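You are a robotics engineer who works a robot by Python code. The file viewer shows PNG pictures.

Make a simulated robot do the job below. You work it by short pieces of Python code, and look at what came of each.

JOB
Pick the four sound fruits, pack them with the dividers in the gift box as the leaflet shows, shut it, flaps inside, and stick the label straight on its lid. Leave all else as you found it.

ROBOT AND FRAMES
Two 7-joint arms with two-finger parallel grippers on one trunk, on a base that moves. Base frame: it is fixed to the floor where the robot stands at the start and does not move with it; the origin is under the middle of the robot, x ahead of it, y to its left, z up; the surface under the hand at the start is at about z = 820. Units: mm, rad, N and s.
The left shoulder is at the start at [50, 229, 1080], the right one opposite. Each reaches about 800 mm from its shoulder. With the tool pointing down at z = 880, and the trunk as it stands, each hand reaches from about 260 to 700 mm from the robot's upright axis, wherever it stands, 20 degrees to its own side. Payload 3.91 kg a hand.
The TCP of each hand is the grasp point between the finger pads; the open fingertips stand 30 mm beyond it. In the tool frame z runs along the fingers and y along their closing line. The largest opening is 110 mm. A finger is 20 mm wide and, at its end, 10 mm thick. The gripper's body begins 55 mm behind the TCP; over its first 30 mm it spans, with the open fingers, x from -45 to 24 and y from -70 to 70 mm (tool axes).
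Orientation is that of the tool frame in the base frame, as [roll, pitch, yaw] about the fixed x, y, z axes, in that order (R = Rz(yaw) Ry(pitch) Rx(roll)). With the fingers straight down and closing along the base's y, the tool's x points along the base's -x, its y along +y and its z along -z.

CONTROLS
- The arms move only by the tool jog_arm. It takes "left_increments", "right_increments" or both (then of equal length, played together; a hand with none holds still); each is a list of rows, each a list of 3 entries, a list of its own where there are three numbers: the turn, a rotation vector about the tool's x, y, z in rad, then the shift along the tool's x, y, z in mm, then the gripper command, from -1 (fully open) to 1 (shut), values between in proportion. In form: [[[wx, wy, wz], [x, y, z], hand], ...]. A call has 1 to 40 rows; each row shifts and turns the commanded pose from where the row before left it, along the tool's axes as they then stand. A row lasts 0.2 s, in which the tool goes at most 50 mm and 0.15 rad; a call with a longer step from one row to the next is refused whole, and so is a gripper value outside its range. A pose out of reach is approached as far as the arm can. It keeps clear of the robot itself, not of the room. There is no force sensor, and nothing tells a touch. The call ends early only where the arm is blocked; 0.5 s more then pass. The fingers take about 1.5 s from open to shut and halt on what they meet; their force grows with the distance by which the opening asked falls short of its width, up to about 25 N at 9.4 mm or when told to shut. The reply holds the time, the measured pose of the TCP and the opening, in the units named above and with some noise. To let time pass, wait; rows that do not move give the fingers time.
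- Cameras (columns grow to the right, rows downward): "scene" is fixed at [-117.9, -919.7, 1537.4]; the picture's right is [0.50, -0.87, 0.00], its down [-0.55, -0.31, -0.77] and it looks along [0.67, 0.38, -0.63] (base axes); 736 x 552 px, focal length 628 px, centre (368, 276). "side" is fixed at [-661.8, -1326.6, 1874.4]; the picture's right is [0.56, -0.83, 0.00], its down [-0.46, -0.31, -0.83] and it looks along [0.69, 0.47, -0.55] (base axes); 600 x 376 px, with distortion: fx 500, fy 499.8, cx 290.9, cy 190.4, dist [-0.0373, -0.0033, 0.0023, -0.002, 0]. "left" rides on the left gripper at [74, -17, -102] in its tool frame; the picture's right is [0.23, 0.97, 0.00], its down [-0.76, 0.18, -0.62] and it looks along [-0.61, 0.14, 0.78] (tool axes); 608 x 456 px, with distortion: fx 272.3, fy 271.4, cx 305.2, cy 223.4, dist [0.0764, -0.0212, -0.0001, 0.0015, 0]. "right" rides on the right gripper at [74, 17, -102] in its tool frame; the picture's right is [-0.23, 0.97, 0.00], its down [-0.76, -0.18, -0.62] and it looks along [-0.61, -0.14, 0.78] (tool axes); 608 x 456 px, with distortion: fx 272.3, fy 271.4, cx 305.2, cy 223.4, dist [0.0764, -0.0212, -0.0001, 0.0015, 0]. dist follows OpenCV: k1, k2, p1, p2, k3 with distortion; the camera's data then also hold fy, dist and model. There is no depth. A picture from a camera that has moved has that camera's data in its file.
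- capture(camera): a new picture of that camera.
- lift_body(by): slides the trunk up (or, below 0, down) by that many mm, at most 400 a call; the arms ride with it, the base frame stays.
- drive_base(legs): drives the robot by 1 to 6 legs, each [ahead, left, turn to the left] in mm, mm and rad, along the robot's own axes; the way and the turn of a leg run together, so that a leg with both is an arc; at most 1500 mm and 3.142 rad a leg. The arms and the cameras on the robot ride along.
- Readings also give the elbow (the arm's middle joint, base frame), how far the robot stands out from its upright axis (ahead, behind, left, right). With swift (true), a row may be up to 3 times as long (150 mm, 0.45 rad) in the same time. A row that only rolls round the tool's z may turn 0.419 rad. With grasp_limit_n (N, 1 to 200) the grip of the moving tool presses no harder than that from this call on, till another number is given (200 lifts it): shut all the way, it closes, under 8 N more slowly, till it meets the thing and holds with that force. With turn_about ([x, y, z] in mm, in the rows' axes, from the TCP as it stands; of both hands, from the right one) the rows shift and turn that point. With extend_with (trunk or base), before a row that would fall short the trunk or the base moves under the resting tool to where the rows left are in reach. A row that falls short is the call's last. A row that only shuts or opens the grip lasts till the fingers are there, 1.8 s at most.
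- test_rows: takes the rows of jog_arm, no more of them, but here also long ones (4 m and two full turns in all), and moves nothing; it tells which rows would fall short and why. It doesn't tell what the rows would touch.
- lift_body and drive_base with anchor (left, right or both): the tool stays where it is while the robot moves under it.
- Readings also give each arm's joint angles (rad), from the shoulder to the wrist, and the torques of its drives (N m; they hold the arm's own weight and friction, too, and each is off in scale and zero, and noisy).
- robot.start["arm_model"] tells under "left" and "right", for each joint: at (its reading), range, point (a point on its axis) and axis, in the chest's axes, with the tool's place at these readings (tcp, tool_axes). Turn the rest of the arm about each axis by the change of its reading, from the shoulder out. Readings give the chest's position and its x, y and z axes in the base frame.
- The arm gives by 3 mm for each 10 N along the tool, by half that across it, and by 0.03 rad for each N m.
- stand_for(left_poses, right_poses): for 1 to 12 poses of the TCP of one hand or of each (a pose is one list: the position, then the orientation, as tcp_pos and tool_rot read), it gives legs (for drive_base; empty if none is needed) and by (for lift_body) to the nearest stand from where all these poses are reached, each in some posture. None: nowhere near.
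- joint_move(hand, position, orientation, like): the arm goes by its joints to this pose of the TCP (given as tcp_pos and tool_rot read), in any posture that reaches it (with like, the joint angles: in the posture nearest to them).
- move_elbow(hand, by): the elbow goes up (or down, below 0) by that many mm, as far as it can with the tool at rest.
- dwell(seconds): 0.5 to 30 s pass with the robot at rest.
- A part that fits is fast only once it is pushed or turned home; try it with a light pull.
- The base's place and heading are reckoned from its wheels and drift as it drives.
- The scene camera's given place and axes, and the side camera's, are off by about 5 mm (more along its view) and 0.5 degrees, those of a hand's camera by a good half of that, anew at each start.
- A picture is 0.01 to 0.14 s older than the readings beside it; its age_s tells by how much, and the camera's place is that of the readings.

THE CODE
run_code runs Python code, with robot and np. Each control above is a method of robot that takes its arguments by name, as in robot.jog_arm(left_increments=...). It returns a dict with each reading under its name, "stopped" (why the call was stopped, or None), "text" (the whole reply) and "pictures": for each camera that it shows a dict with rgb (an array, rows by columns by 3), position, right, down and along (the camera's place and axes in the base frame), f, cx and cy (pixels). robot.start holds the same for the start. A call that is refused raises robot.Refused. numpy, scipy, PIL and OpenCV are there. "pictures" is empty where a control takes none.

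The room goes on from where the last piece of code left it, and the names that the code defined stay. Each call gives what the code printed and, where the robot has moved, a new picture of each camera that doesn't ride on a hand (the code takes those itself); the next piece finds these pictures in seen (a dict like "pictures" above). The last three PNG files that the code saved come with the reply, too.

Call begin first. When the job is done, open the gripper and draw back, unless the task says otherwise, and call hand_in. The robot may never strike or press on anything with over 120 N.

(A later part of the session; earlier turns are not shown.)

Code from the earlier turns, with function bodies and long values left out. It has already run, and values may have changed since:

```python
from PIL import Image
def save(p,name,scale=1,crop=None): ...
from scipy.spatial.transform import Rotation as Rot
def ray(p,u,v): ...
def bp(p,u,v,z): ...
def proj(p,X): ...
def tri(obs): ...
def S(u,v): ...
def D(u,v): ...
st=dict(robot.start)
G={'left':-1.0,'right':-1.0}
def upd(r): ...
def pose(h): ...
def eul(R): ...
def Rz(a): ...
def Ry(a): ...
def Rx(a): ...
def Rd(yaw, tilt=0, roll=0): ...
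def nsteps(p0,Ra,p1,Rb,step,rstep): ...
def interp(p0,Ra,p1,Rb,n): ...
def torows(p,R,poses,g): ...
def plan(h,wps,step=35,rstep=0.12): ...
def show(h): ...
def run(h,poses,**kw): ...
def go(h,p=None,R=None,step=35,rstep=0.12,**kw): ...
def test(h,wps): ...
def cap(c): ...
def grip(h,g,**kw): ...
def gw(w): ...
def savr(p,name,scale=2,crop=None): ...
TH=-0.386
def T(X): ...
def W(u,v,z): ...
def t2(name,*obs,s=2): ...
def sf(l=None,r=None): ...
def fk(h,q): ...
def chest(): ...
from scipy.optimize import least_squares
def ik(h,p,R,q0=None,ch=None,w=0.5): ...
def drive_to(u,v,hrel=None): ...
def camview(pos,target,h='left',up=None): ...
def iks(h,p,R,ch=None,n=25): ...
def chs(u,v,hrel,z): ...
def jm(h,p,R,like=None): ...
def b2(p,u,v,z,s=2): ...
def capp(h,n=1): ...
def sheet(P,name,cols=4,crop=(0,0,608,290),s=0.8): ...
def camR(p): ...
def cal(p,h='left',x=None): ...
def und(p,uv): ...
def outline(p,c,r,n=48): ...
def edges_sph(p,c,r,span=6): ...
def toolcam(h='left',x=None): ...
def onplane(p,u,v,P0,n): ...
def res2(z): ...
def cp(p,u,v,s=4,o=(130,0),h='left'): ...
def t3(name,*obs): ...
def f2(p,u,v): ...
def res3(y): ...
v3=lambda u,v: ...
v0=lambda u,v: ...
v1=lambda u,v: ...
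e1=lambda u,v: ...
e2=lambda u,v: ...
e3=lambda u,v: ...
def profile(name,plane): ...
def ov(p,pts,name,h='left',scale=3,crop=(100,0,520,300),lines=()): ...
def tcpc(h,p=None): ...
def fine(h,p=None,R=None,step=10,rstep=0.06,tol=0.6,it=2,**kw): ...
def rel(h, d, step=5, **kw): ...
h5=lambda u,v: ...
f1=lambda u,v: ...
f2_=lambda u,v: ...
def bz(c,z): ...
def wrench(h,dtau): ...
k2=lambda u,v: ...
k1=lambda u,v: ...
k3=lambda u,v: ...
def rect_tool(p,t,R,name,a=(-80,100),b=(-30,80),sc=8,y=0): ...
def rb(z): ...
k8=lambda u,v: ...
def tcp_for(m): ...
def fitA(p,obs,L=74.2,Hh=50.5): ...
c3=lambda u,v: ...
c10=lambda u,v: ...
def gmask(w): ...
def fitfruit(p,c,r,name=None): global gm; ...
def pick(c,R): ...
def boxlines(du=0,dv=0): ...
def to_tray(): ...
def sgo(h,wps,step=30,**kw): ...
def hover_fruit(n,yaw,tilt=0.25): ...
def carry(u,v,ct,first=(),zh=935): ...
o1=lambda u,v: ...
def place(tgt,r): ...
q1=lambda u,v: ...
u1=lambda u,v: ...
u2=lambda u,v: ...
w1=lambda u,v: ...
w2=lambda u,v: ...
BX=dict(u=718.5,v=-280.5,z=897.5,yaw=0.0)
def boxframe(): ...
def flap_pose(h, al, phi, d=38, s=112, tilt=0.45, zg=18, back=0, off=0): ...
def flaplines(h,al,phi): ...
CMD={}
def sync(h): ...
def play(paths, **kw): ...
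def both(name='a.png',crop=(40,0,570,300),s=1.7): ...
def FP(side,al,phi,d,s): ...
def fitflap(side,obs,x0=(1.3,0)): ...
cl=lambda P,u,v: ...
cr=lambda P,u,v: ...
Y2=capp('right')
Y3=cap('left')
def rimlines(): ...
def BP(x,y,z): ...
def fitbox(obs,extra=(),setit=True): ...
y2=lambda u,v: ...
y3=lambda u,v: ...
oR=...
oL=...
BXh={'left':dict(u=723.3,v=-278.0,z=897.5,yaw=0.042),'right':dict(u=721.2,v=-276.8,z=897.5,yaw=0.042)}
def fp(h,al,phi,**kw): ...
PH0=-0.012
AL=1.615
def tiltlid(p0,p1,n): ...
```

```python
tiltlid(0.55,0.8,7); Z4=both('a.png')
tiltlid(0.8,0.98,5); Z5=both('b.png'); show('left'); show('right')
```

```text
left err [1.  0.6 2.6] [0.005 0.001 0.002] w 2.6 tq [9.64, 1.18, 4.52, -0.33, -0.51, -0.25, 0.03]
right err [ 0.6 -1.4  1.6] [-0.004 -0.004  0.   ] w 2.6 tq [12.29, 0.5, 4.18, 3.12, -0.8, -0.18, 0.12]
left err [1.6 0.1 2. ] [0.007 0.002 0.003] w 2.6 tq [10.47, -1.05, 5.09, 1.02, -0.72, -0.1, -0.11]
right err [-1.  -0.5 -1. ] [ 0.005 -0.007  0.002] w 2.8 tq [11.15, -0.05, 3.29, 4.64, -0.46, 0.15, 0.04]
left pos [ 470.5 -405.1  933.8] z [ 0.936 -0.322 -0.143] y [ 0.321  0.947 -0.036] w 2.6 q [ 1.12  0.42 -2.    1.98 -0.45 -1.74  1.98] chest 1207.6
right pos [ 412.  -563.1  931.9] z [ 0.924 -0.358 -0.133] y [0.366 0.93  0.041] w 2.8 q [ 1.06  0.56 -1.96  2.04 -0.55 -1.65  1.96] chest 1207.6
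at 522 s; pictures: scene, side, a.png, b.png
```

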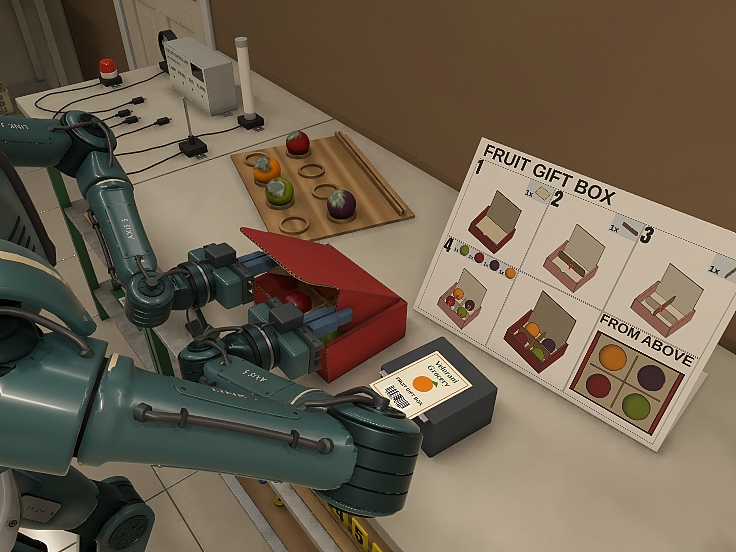

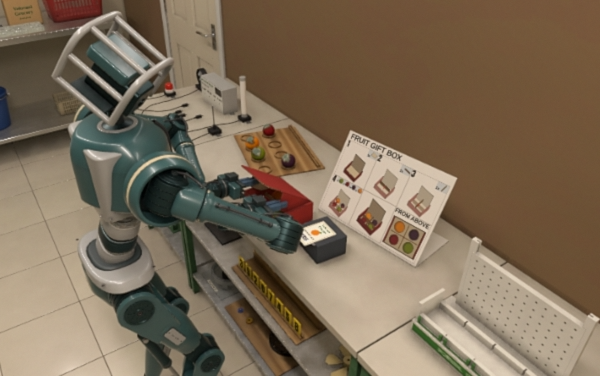

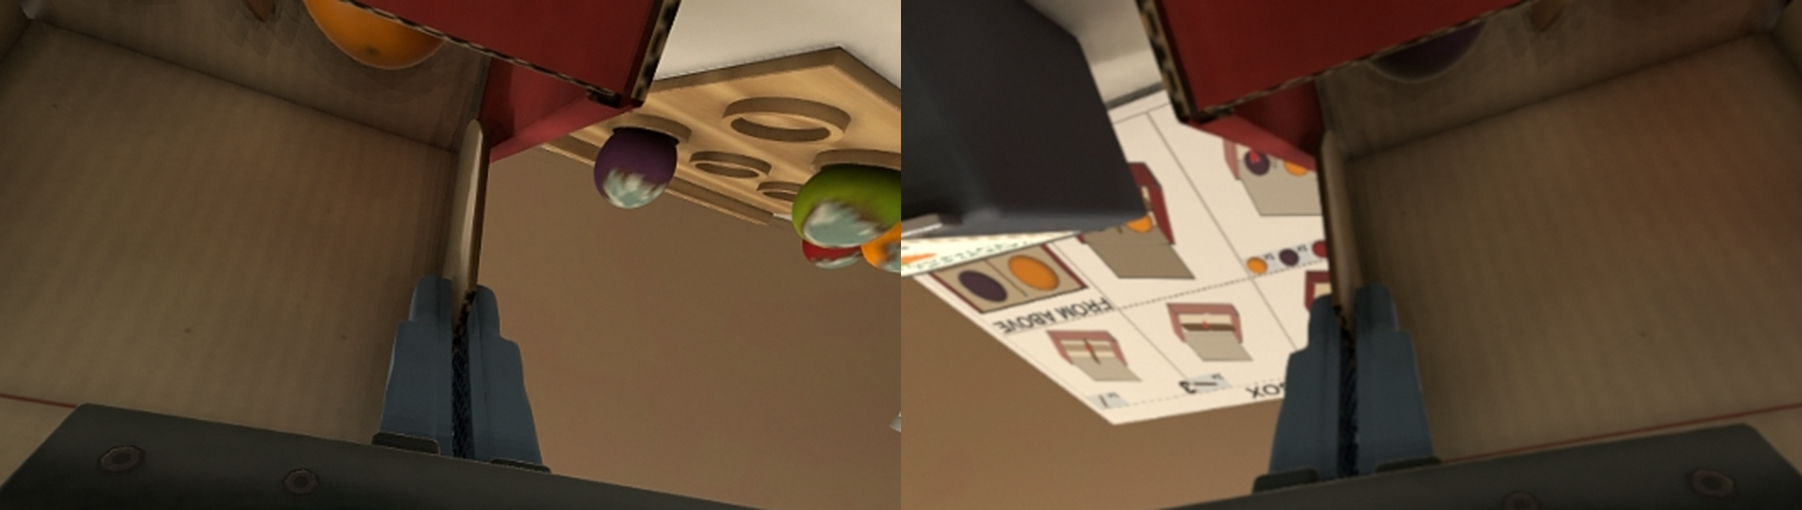

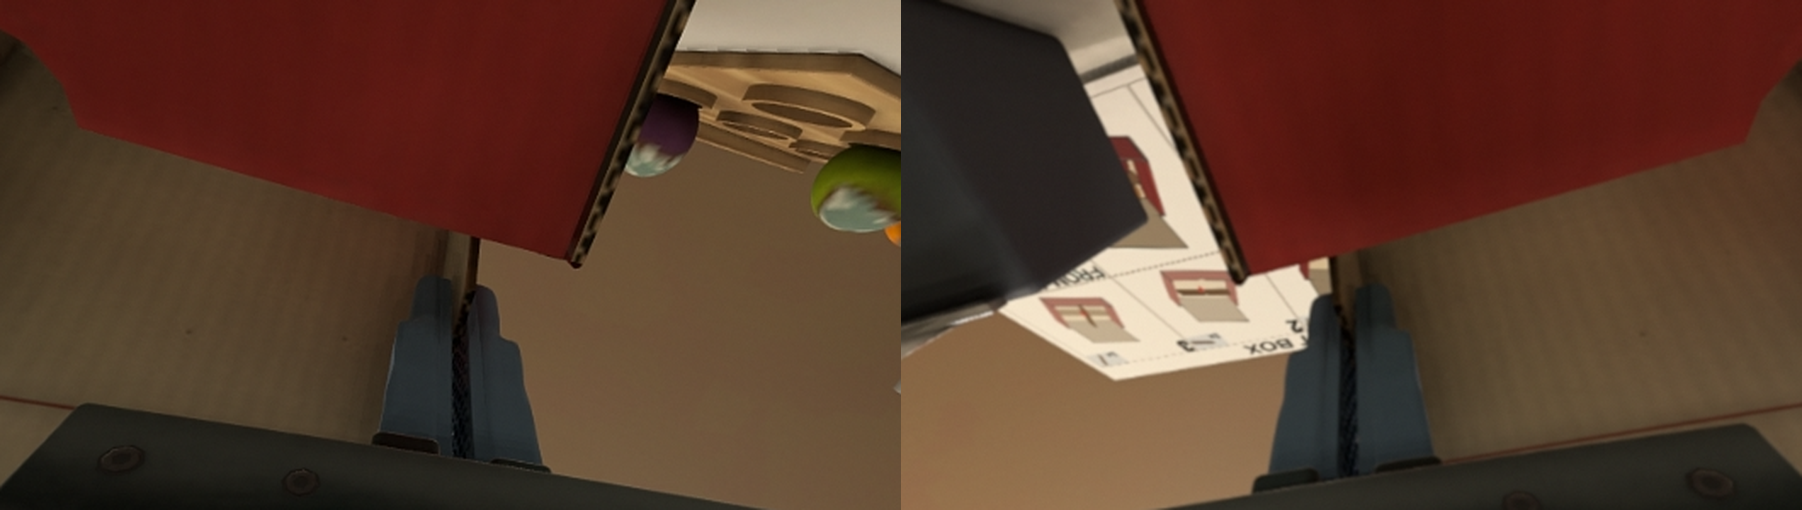

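```python
s0=cap('scene')
grip('left',gw(14)); grip('right',gw(14)); upd(robot.dwell(seconds=2))
s1=cap('scene'); sheet([s0,s1],'a.png',2,(210,190,440,400),4); both('b.png')
```

```text
at 526 s; pictures: scene, side, a.png, b.png
```

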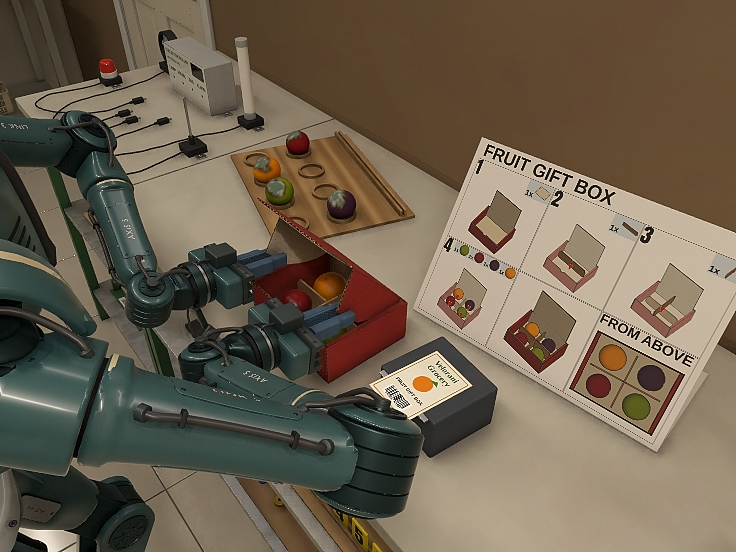

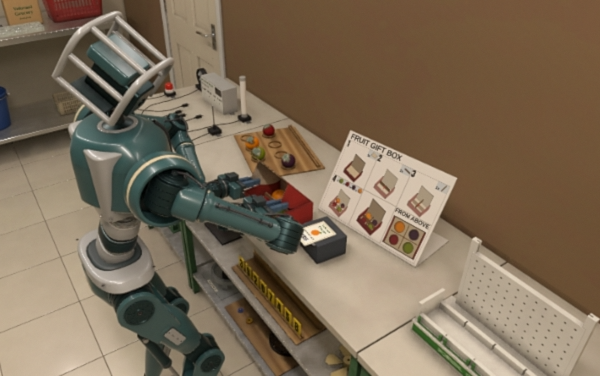

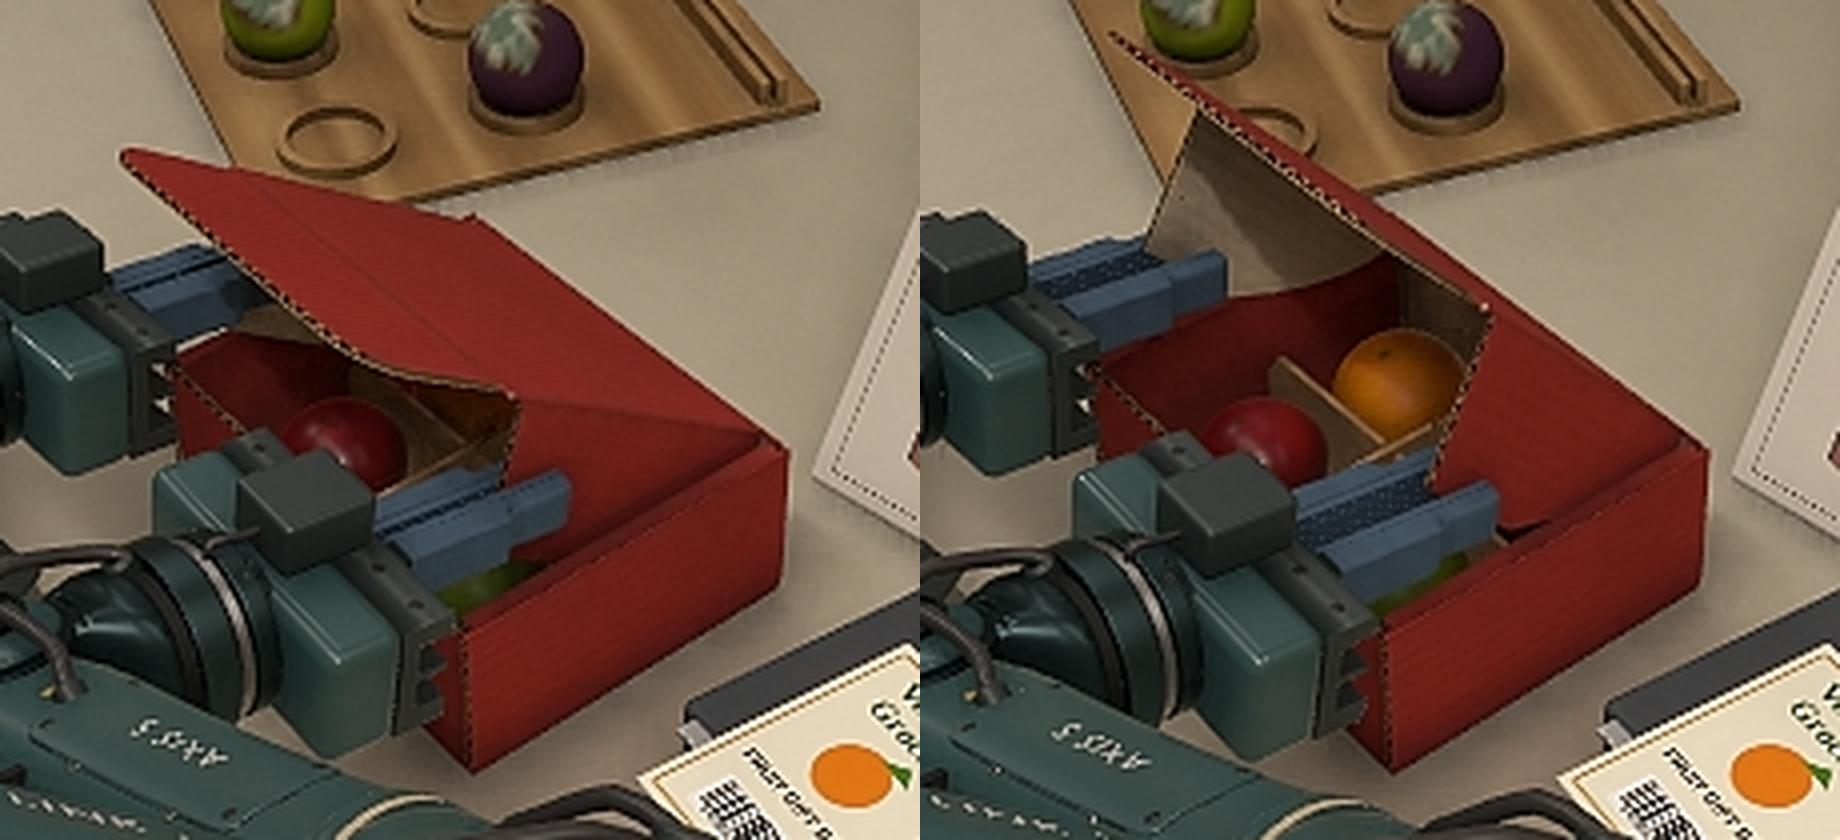

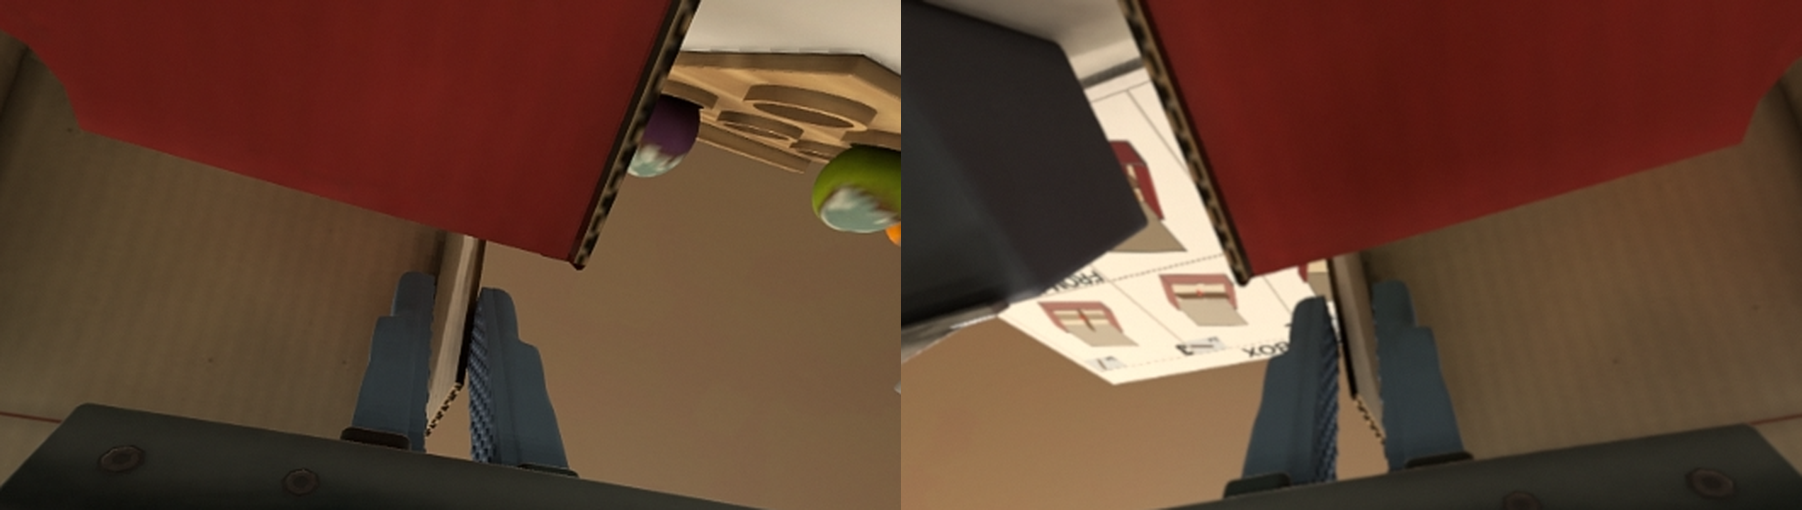

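```python
def seg(a,b,step=15,rstep=0.1): return interp(a[0],a[1],b[0],b[1],nsteps(a[0],a[1],b[0],b[1],step,rstep))
play({h:seg(CMD[h],(CMD[h][0]-50*CMD[h][1][:,2],CMD[h][1]),10) for h in ('left','right')})
sgo('right',[(W(545,-400,1000),Rd(TH,1.3)),(W(540,-470,1090),Rd(TH+0.5,0.9))]); show('right')
sgo('left',[(W(540,-150,1000),Rd(TH,1.3)),(W(540,-90,1090),Rd(TH-0.5,0.9))]); show('left')
sgo('left',[(W(570,-110,1060),Rd(TH-0.8,0.6))]); sgo('right',[(W(570,-450,1060),Rd(TH+0.8,0.6))])
Z6=(capp('left'),cap('right')); save(Z6[0],'a.png',2.5,(0,0,608,310)); save(Z6[1],'b.png',2.5,(0,0,608,310))
```

```text
left err [2.1 1.8 3.1] [0.004 0.005 0.001] w 14.1 tq [9.01, -0.42, 4.25, 1.36, -0.79, -0.33, 0.05]
right err [-0.3  0.3  1. ] [-0.004  0.001  0.007] w 13.8 tq [11.62, 0.23, 3.95, 4.2, -1.22, -0.18, 0.01]
Traceback (most recent call last):
  File "code86", line 4, in <module>
    sgo('right',[(W(545,-400,1000),Rd(TH,1.3)),(W(540,-470,1090),Rd(TH+0.5,0.9))]); show('right')
    ~~~^^^^^^^^^^^^^^^^^^^^^^^^^^^^^^^^^^^^^^^^^^^^^^^^^^^^^^^^^^^^^^^^^^^^^^^^^^^
  File "code60", line 8, in sgo
    if 'every row' not in tx: raise Exception(tx)
                              ^^^^^^^^^^^^^^^^^^^
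Exception: right hand would fall short: row 2 (row 2: joint 4 at its end (1 is at the shoulder); short by 96.0 mm and 0.524 rad; the last pose is in reach with the trunk moved by -50.0 mm; with extend_with the robot looks for a place from which the rows are in reach)
at 527 s; pictures: scene, side
```

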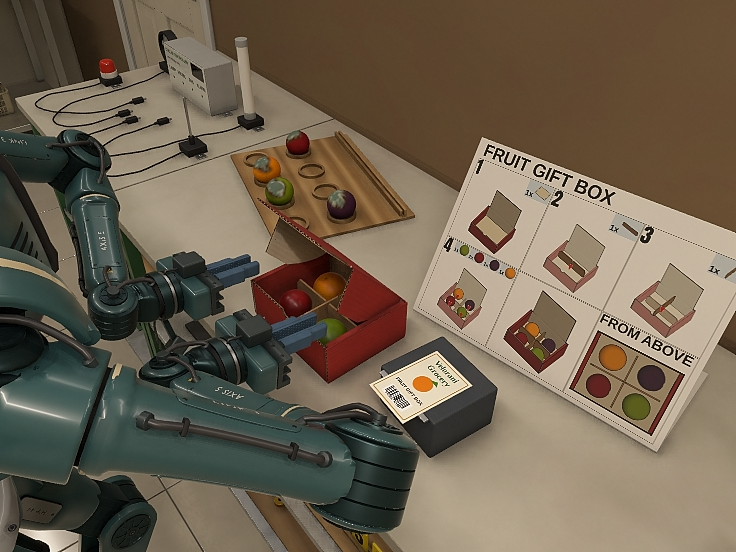

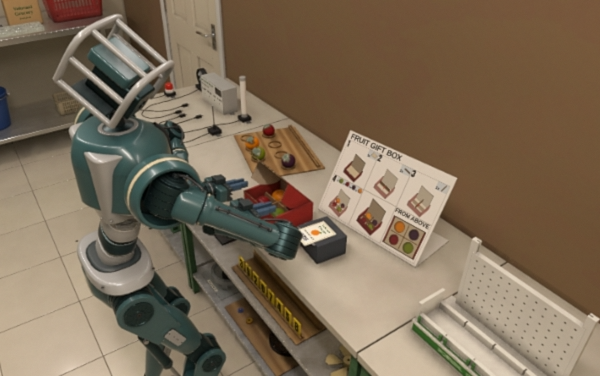

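```python
r=drive_to(69,-280)
sgo('right',[(W(490,-400,990),Rd(TH,1.2)),(W(510,-450,1050),Rd(TH+0.4,0.8)),(W(560,-460,1050),Rd(TH+0.7,0.6))]); show('right')
sgo('left',[(W(490,-160,990),Rd(TH,1.2)),(W(510,-110,1050),Rd(TH-0.4,0.8)),(W(560,-100,1050),Rd(TH-0.7,0.6))]); show('left')
Z6=(capp('left'),cap('right')); save(Z6[0],'a.png',2.5,(0,0,608,310)); save(Z6[1],'b.png',2.5,(0,0,608,310))
```

```text
base T [  67.2 -284.4    0. ] 0.027
right pos [ 345.1 -636.8 1051. ] z [ 0.534  0.174 -0.828] y [-0.307  0.952  0.003] w 13.8 q [ 1.7   1.07 -1.7   2.03  1.44 -0.96  0.34] chest 1199.9
left pos [ 481.6 -305.1 1051.5] z [ 0.261 -0.499 -0.826] y [ 0.886  0.463 -0.   ] w 14.1 q [ 1.7   0.98 -1.7   1.97  1.46 -0.94  0.31] chest 1199.9
at 535 s; pictures: scene, side, a.png, b.png
```

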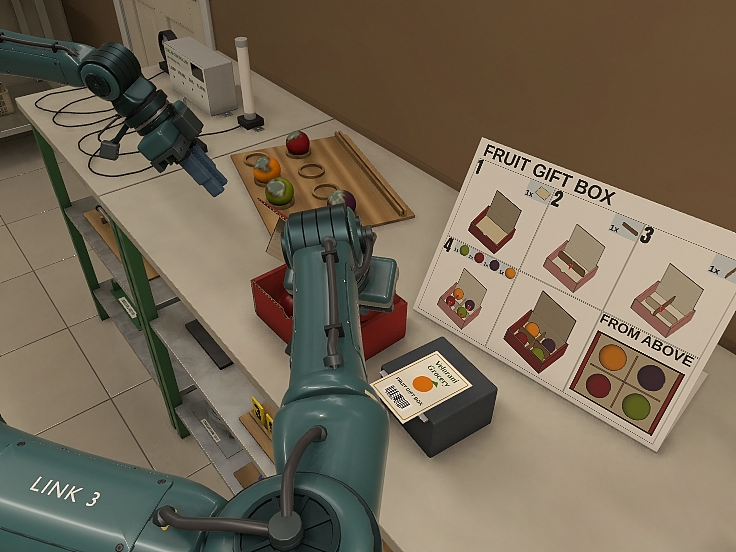

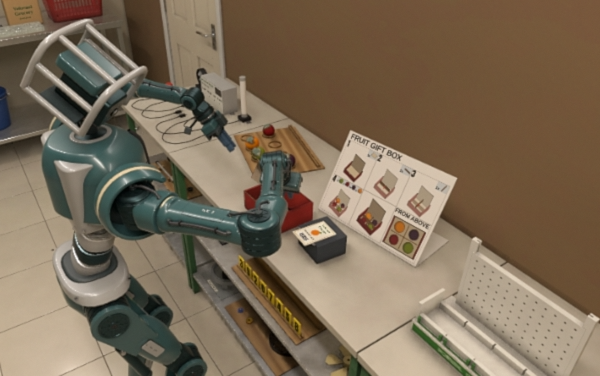

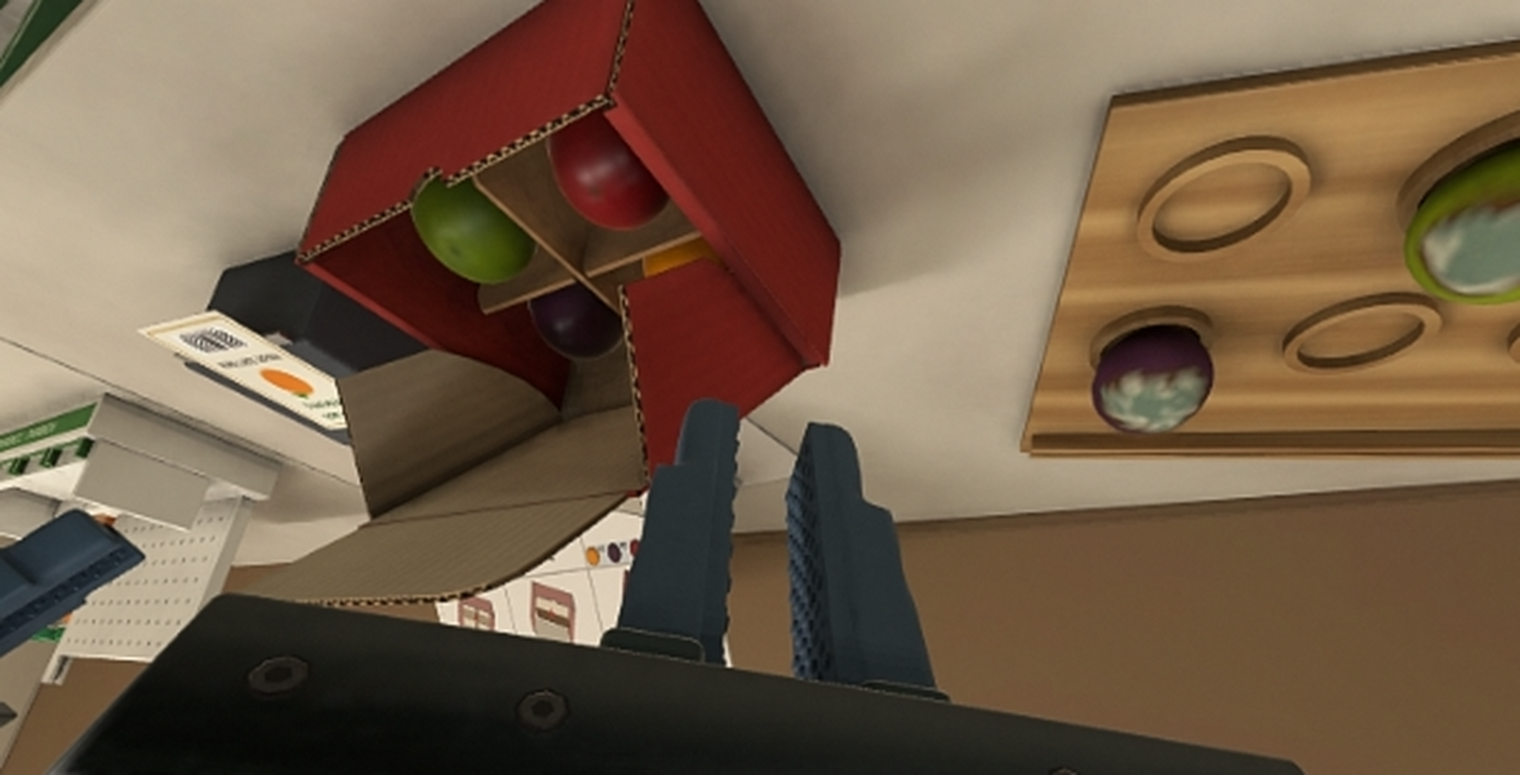

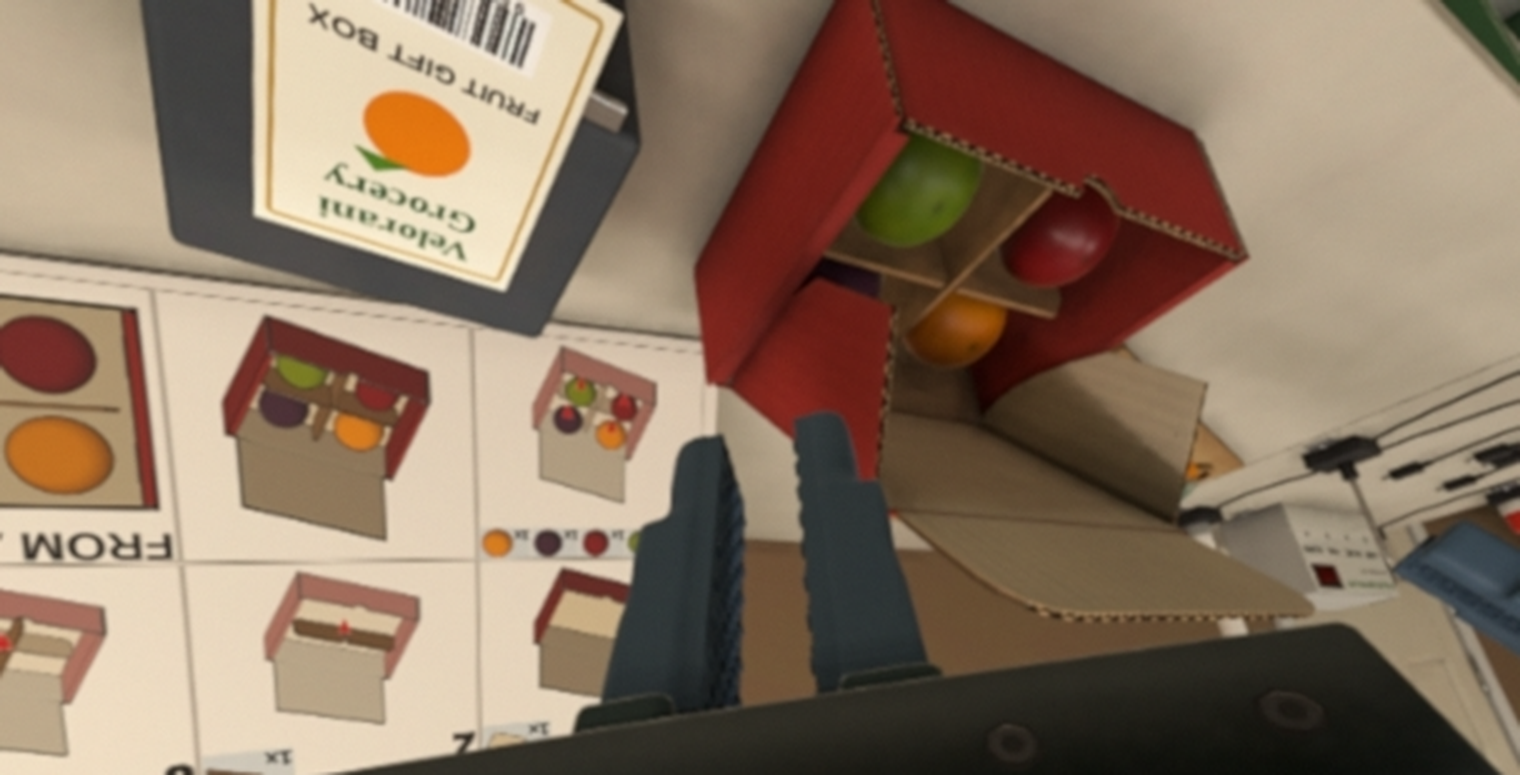

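```python
za=lambda u,v: cp(Z6[0],u,v,2.5,(0,0)); zr=lambda u,v: cp(Z6[1],u,v,2.5,(0,0),'right')
LL=147.5
def TP(phi,be,d,y,n=0):
    O,Rb=boxframe(); return O+Rb@Ry(-phi)@(np.array([0,y,LL])+Ry(-be)@np.array([n,0,d]))
oL=[(za(297,263),lambda e:BP(-152.5,-99.7,-1.5)),(za(617,102),lambda e:BP(-152.5,99.7,-1.5)),(za(829,364),lambda e:BP(1.5,99.7,-1.5)),(za(841,243),lambda e:BP(1.5,99.7,-78)),(za(345,136),lambda e:BP(-152.5,-99.7,-78)),(za(337,379),lambda e:FP('right',1.57,e[0],63.5,119)),(za(622,287),lambda e:FP('left',1.57,e[0],63.5,119)),(za(372,521),lambda e:TP(e[0],0,0,-86,-1.5)),(za(632,493),lambda e:TP(e[0],0,0,86,-1.5))]
oR=[(zr(1249,258),lambda e:BP(-152.5,99.7,-1.5)),(zr(897,125),lambda e:BP(-152.5,-99.7,-1.5)),(zr(708,381),lambda e:BP(1.5,-99.7,-1.5)),(zr(695,270),lambda e:BP(1.5,-99.7,-78)),(zr(1197,131),lambda e:BP(-152.5,99.7,-78)),(zr(1207,383),lambda e:FP('left',1.57,e[0],63.5,119)),(zr(894,306),lambda e:FP('right',1.57,e[0],63.5,119)),(zr(1176,524),lambda e:TP(e[0],0,0,86,-1.5)),(zr(900,512),lambda e:TP(e[0],0,0,-86,-1.5))]
fitbox(oR,[0.7],False); fitbox(oL,[0.7],False); zb=fitbox(oR+oL,[0.7]); PH=zb[3]
def tucklines(phi,be): return [(TP(phi,be,63,-66),TP(phi,be,63,66)),(TP(phi,be,0,-86),TP(phi,be,43,-86)),(TP(phi,be,0,86),TP(phi,be,43,86)),(TP(phi,be,0,-86),TP(phi,be,0,86))]
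ov(Z6[0],[],'a.png',lines=tucklines(PH,0)+rimlines(),crop=(40,0,460,300))
```

```text
box [ 724.9 -274.7] 0.0286 extra deg [41.6] [-1.1  1.1 -0.5 -0.2  1.2  1.5  0.3 -2.9 -0.9  0.1 -0.7 -0.6  2.6  1.4
  4.1  2.2 -4.1 -2.3]
box [ 725.6 -278.9] 0.029 extra deg [41.7] [ 1.   0.5  0.5 -1.1 -0.7  1.1  0.7 -0.6  1.1  0.1  1.2  0.6 -1.   1.1
 -4.4  1.6  1.2 -1.3]
box [ 724.4 -276.6] 0.0286 extra deg [41.4] [-1.6  0.4 -2.  -1.6  0.   1.1 -0.9 -3.5 -1.4 -0.8 -1.2 -0.7  1.2  1.1
  3.3  2.3 -5.6 -2.2  0.9 -0.7  1.7 -3.5  0.5  0.2  1.9 -1.7  1.1 -1.4
  1.2  0.2  0.2  0.2 -4.   1.5  2.6 -1.4]
at 535 s; pictures: a.png
```

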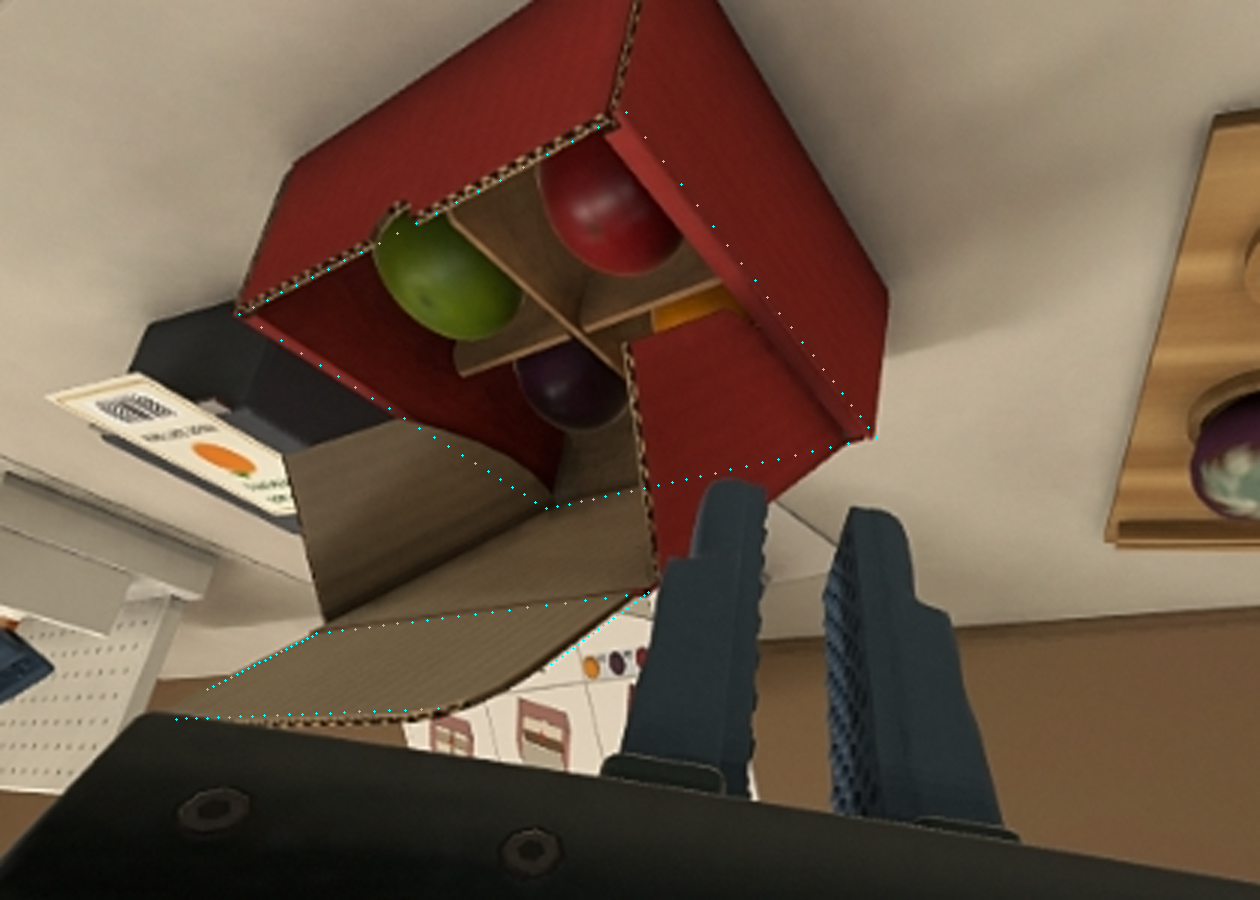

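```python
def tuck_pose(phi,be,d=53,y=-72,zg=22,back=0):
    O,Rb=boxframe(); Rt=Rb@Ry(-phi-be)
    z=Rt@[0,1,0]; x=Rt@[0,0,-1]; R=np.stack([x,np.cross(z,x),z],1)
    return TP(phi,be,d,y)-(zg+back)*z,R
def push_pose(phi,be,d=33,gap=0,y=0,lag=0.35):
    R=Rd(TH+BX['yaw'],phi+be-np.pi/2-lag)
    return TP(phi,be,d,y,1.5+gap)-R@[-9,0,28.5],R
q=None
for be in (0,0.5,1.0,1.6):
    q,e,pts=ik('right',*tuck_pose(PH,be),q); print(be,T(tuck_pose(PH,be)[0]),q.round(2),round(e,1),T(pts[3]),T(pts[5]))
q=None
for ph,be in ((PH,1.6),(PH,1.85),(1.0,1.88),(1.22,1.85)):
    q,e,pts=ik('left',*push_pose(ph,be),q); print(ph,be,T(push_pose(ph,be)[0]),q.round(2),round(e,1),T(pts[3]),T(pts[5]),'tip',T(TP(ph,be,63,0)))
G['right']=gw(30)
print(test('right',[(W(570,-470,1070),Rd(TH+1.2,1.0)),tuck_pose(PH,0,back=60),tuck_pose(PH,0),tuck_pose(PH,0.8),tuck_pose(PH,1.6)]))
```

```text
0 [ 594.5 -374.4 1047.8] [ 1.57  0.73 -2.08  1.33  0.42  1.08  0.27] 0.0 [ 369.5 -696.2 1189.1] [ 599.9 -564.3 1047.8]
0.5 [ 579.7 -374.8 1026.1] [ 1.46  0.78 -1.97  1.37  0.33  1.04 -0.22] 0.0 [ 359.7 -705.9 1166.3] [ 585.2 -564.7 1026.1]
1.0 [ 577.2 -374.9 1000. ] [ 1.34  0.77 -1.87  1.33  0.24  1.05 -0.72] 0.0 [ 355.9 -704.2 1140. ] [ 582.6 -564.8 1000. ]
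1.6 [ 590.9 -374.5  971.9] [ 1.21  0.7  -1.74  1.18  0.14  1.11 -1.28] 0.0 [ 359.2 -687.8 1109.7] [ 596.3 -564.4  971.8]
0.7231975304485232 1.6 [ 582.3 -280.7 1009.3] [ 1.69  0.2  -1.76  1.56  1.28 -1.33  1.43] 0.0 [ 414.9   -0.9 1231.7] [ 508.  -282.8 1184.1] tip [ 580.9 -280.7  965. ]
0.7231975304485232 1.85 [ 583.4 -280.7  998.3] [ 1.67  0.21 -1.84  1.71  0.96 -1.31  1.67] 0.0 [ 415.     2.  1225.4] [ 468.1 -284.  1149.2] tip [ 592.9 -280.4  955. ]
1.0 1.88 [ 561.9 -281.3  954.7] [ 1.56  0.16 -2.01  1.84  0.48 -1.45  1.99] 0.0 [ 417.9  -11.9 1187.5] [ 406.4 -285.7 1063.8] tip [ 584.1 -280.6  916.3]
1.22 1.85 [ 552.4 -281.6  918.8] [ 1.45  0.09 -2.14  1.8   0.21 -1.56  2.15] 0.0 [ 416.4  -32.4 1152.9] [ 379.2 -286.5  996.6] tip [ 581.5 -280.7  885.3]
right hand would fall short: row 5 (row 5: joint 7 at its end (1 is at the shoulder); short by 32.0 mm and 0.628 rad; another posture of the arm reaches the last pose; with extend_with the robot looks for a place from which the rows are in reach)
at 535 s; pictures: scene, side
```

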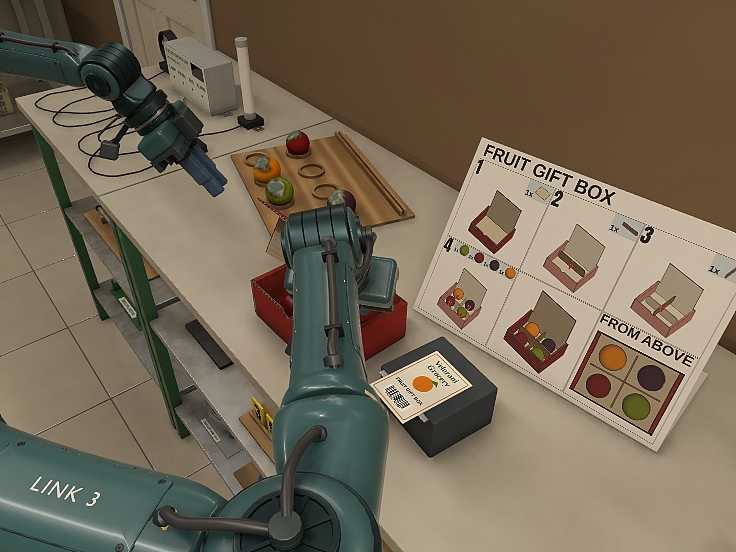

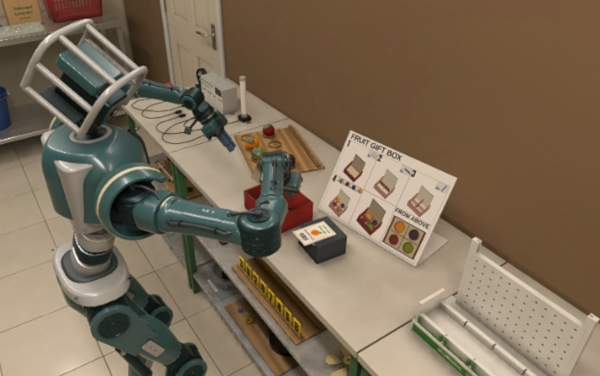

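```python
def tuck_pose(phi,be,d=53,y=-72,zg=22,back=0):
    O,Rb=boxframe(); Rt=Rb@Ry(-phi-be)
    z=Rt@[0,1,0]; x=Rt@[0,0,1]; R=np.stack([x,np.cross(z,x),z],1)
    return TP(phi,be,d,y)-(zg+back)*z,R
BX.update(u=724.9,v=-275.5,yaw=0.029)
w_=[(W(570,-470,1070),Rd(TH+1.2,1.0)),(W(585,-460,1065),Rd(TH+1.55,1.4,-1.0)),tuck_pose(PH,0,back=60),tuck_pose(PH,0),tuck_pose(PH,0.8),tuck_pose(PH,1.6)]
for sgn in (-1,1):
    R_=Rd(TH+1.55,1.4,sgn*1.0); print(sgn,np.linalg.norm(Rot.from_matrix(R_.T@w_[2][1]).as_rotvec()), T(R_[:,0]))
best=min((-1,1),key=lambda s:np.linalg.norm(Rot.from_matrix(Rd(TH+1.55,1.4,s*1.0).T@w_[2][1]).as_rotvec()))
w_[0]=(W(570,-470,1080),Rd(TH+1.2,1.0,best*0.4)); w_[1]=(W(585,-460,1070),Rd(TH+1.55,1.4,best*1.4))
tx=test('right',w_); print(tx)
if 'every row' in tx:
    sgo('right',w_[:3]); fine('right',*w_[2],it=0); show('right')
    P=capp('right'); ov(P,[],'a.png',h='right',lines=tucklines(PH,0)+rimlines(),crop=(100,0,520,300))
```

```text
-1 2.8701373503384766 [ 0.8 -0.1 -0.5]
1 1.4233541142611053 [-0.8 -0.1 -0.5]
every row is in reach
fine err T [-0.8  1.2 -0.3] [ 0.002 -0.001 -0.004] k 0
right pos [ 390.8 -625.7 1049.1] z [ 0.349  0.937 -0.001] y [ 0.701 -0.26   0.664] w 29.4 q [ 0.8   0.72 -0.72  1.26  2.51 -1.3   0.91] chest 1200.3
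at 541 s; pictures: scene, side, a.png
```

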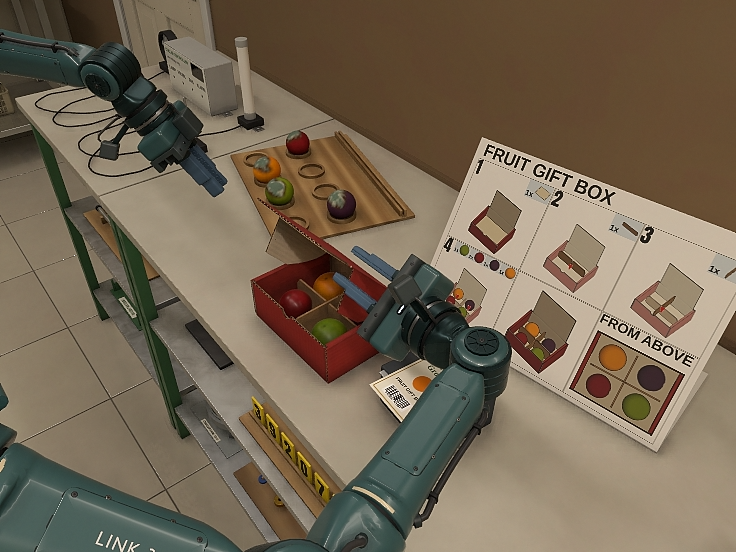

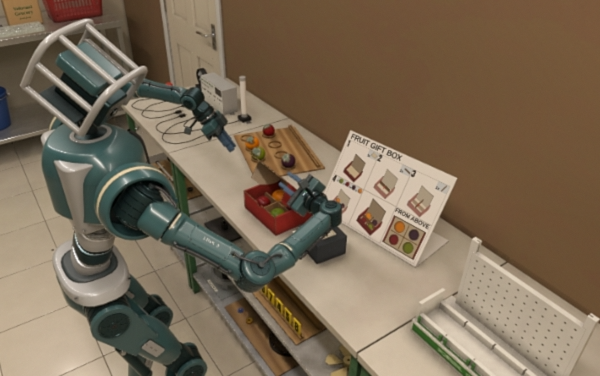

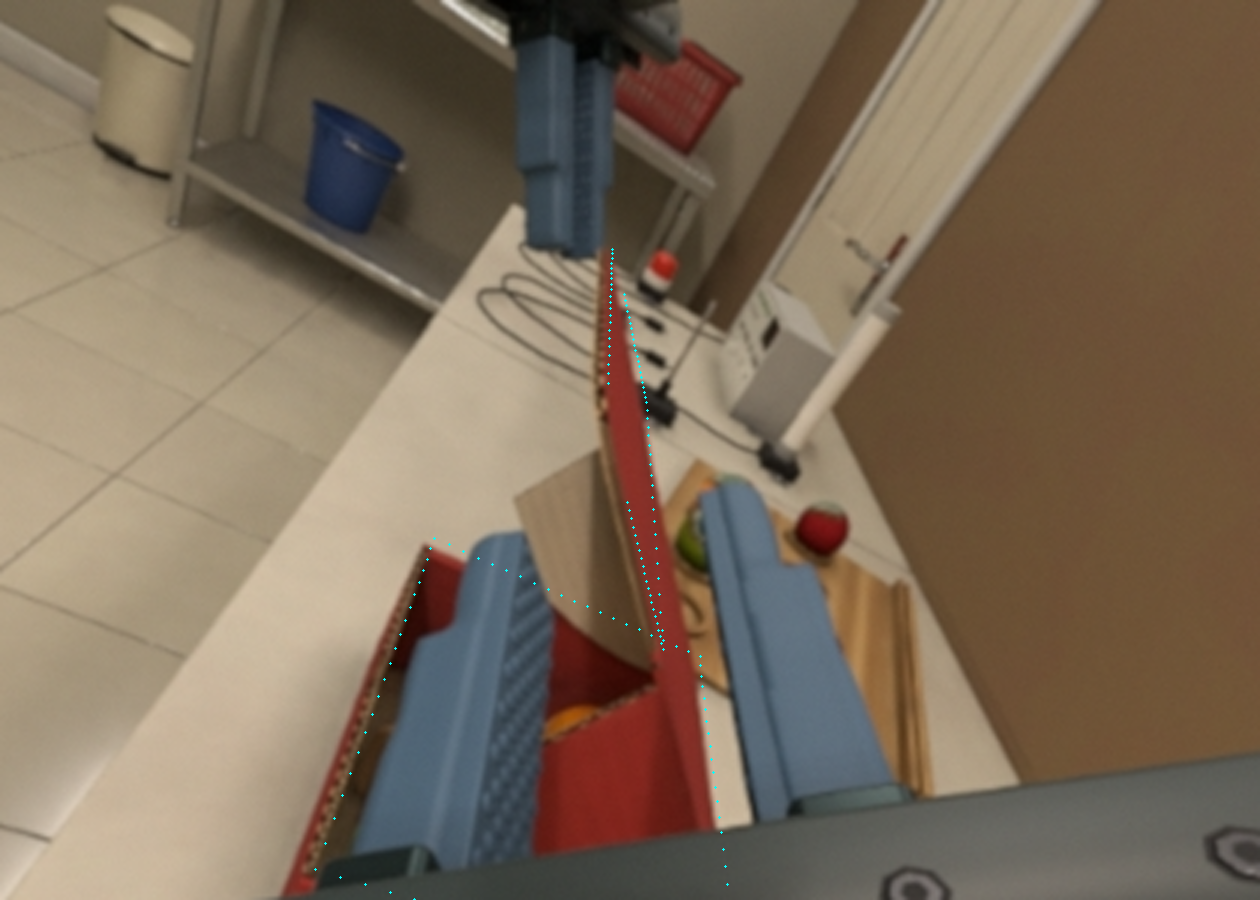

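```python
PH=np.radians(42.2)
fine('right',*tuck_pose(PH,0),step=12,it=1); CMD['right']=tuck_pose(PH,0)
grip('right',gw(12),grasp_limit_n=5); grip('right',1.0,grasp_limit_n=5); print(st['right_grip_width'])
def trio(name):
    a,b,c=capp('left'),cap('right'),cap('scene')
    im=Image.new('RGB',(1800,620)); 
    im.paste(Image.fromarray(a['rgb']).crop((100,0,400,310)).resize((600,620),Image.LANCZOS),(0,0))
    im.paste(Image.fromarray(b['rgb']).crop((160,0,460,310)).resize((600,620),Image.LANCZOS),(600,0))
    im.paste(Image.fromarray(c['rgb']).crop((220,185,420,392)).resize((600,620),Image.LANCZOS),(1200,0)); im.save(name); return a,b,c
play({'right':[tuck_pose(PH,b) for b in np.linspace(0,0.8,11)[1:]]}); trio('a.png')
play({'right':[tuck_pose(PH,b) for b in np.linspace(0.8,1.6,11)[1:]]}); Z7=trio('b.png')
```

```text
fine err T [0.2 2.1 1.3] [-0.006 -0.004 -0.005] k 1
2.5
right err [-0.4  0.  -0.7] [0.001 0.    0.005] w 8.4 tq [15.47, 3.37, 4.52, 5.19, 0.75, 0.3, -0.16]
right err [0.8 0.3 0.2] [-0.003 -0.     0.012] w 12.4 tq [17.09, 3.05, 3.54, 6.55, 1.03, 0.16, -0.13]
at 551 s; pictures: scene, side, a.png, b.png
```

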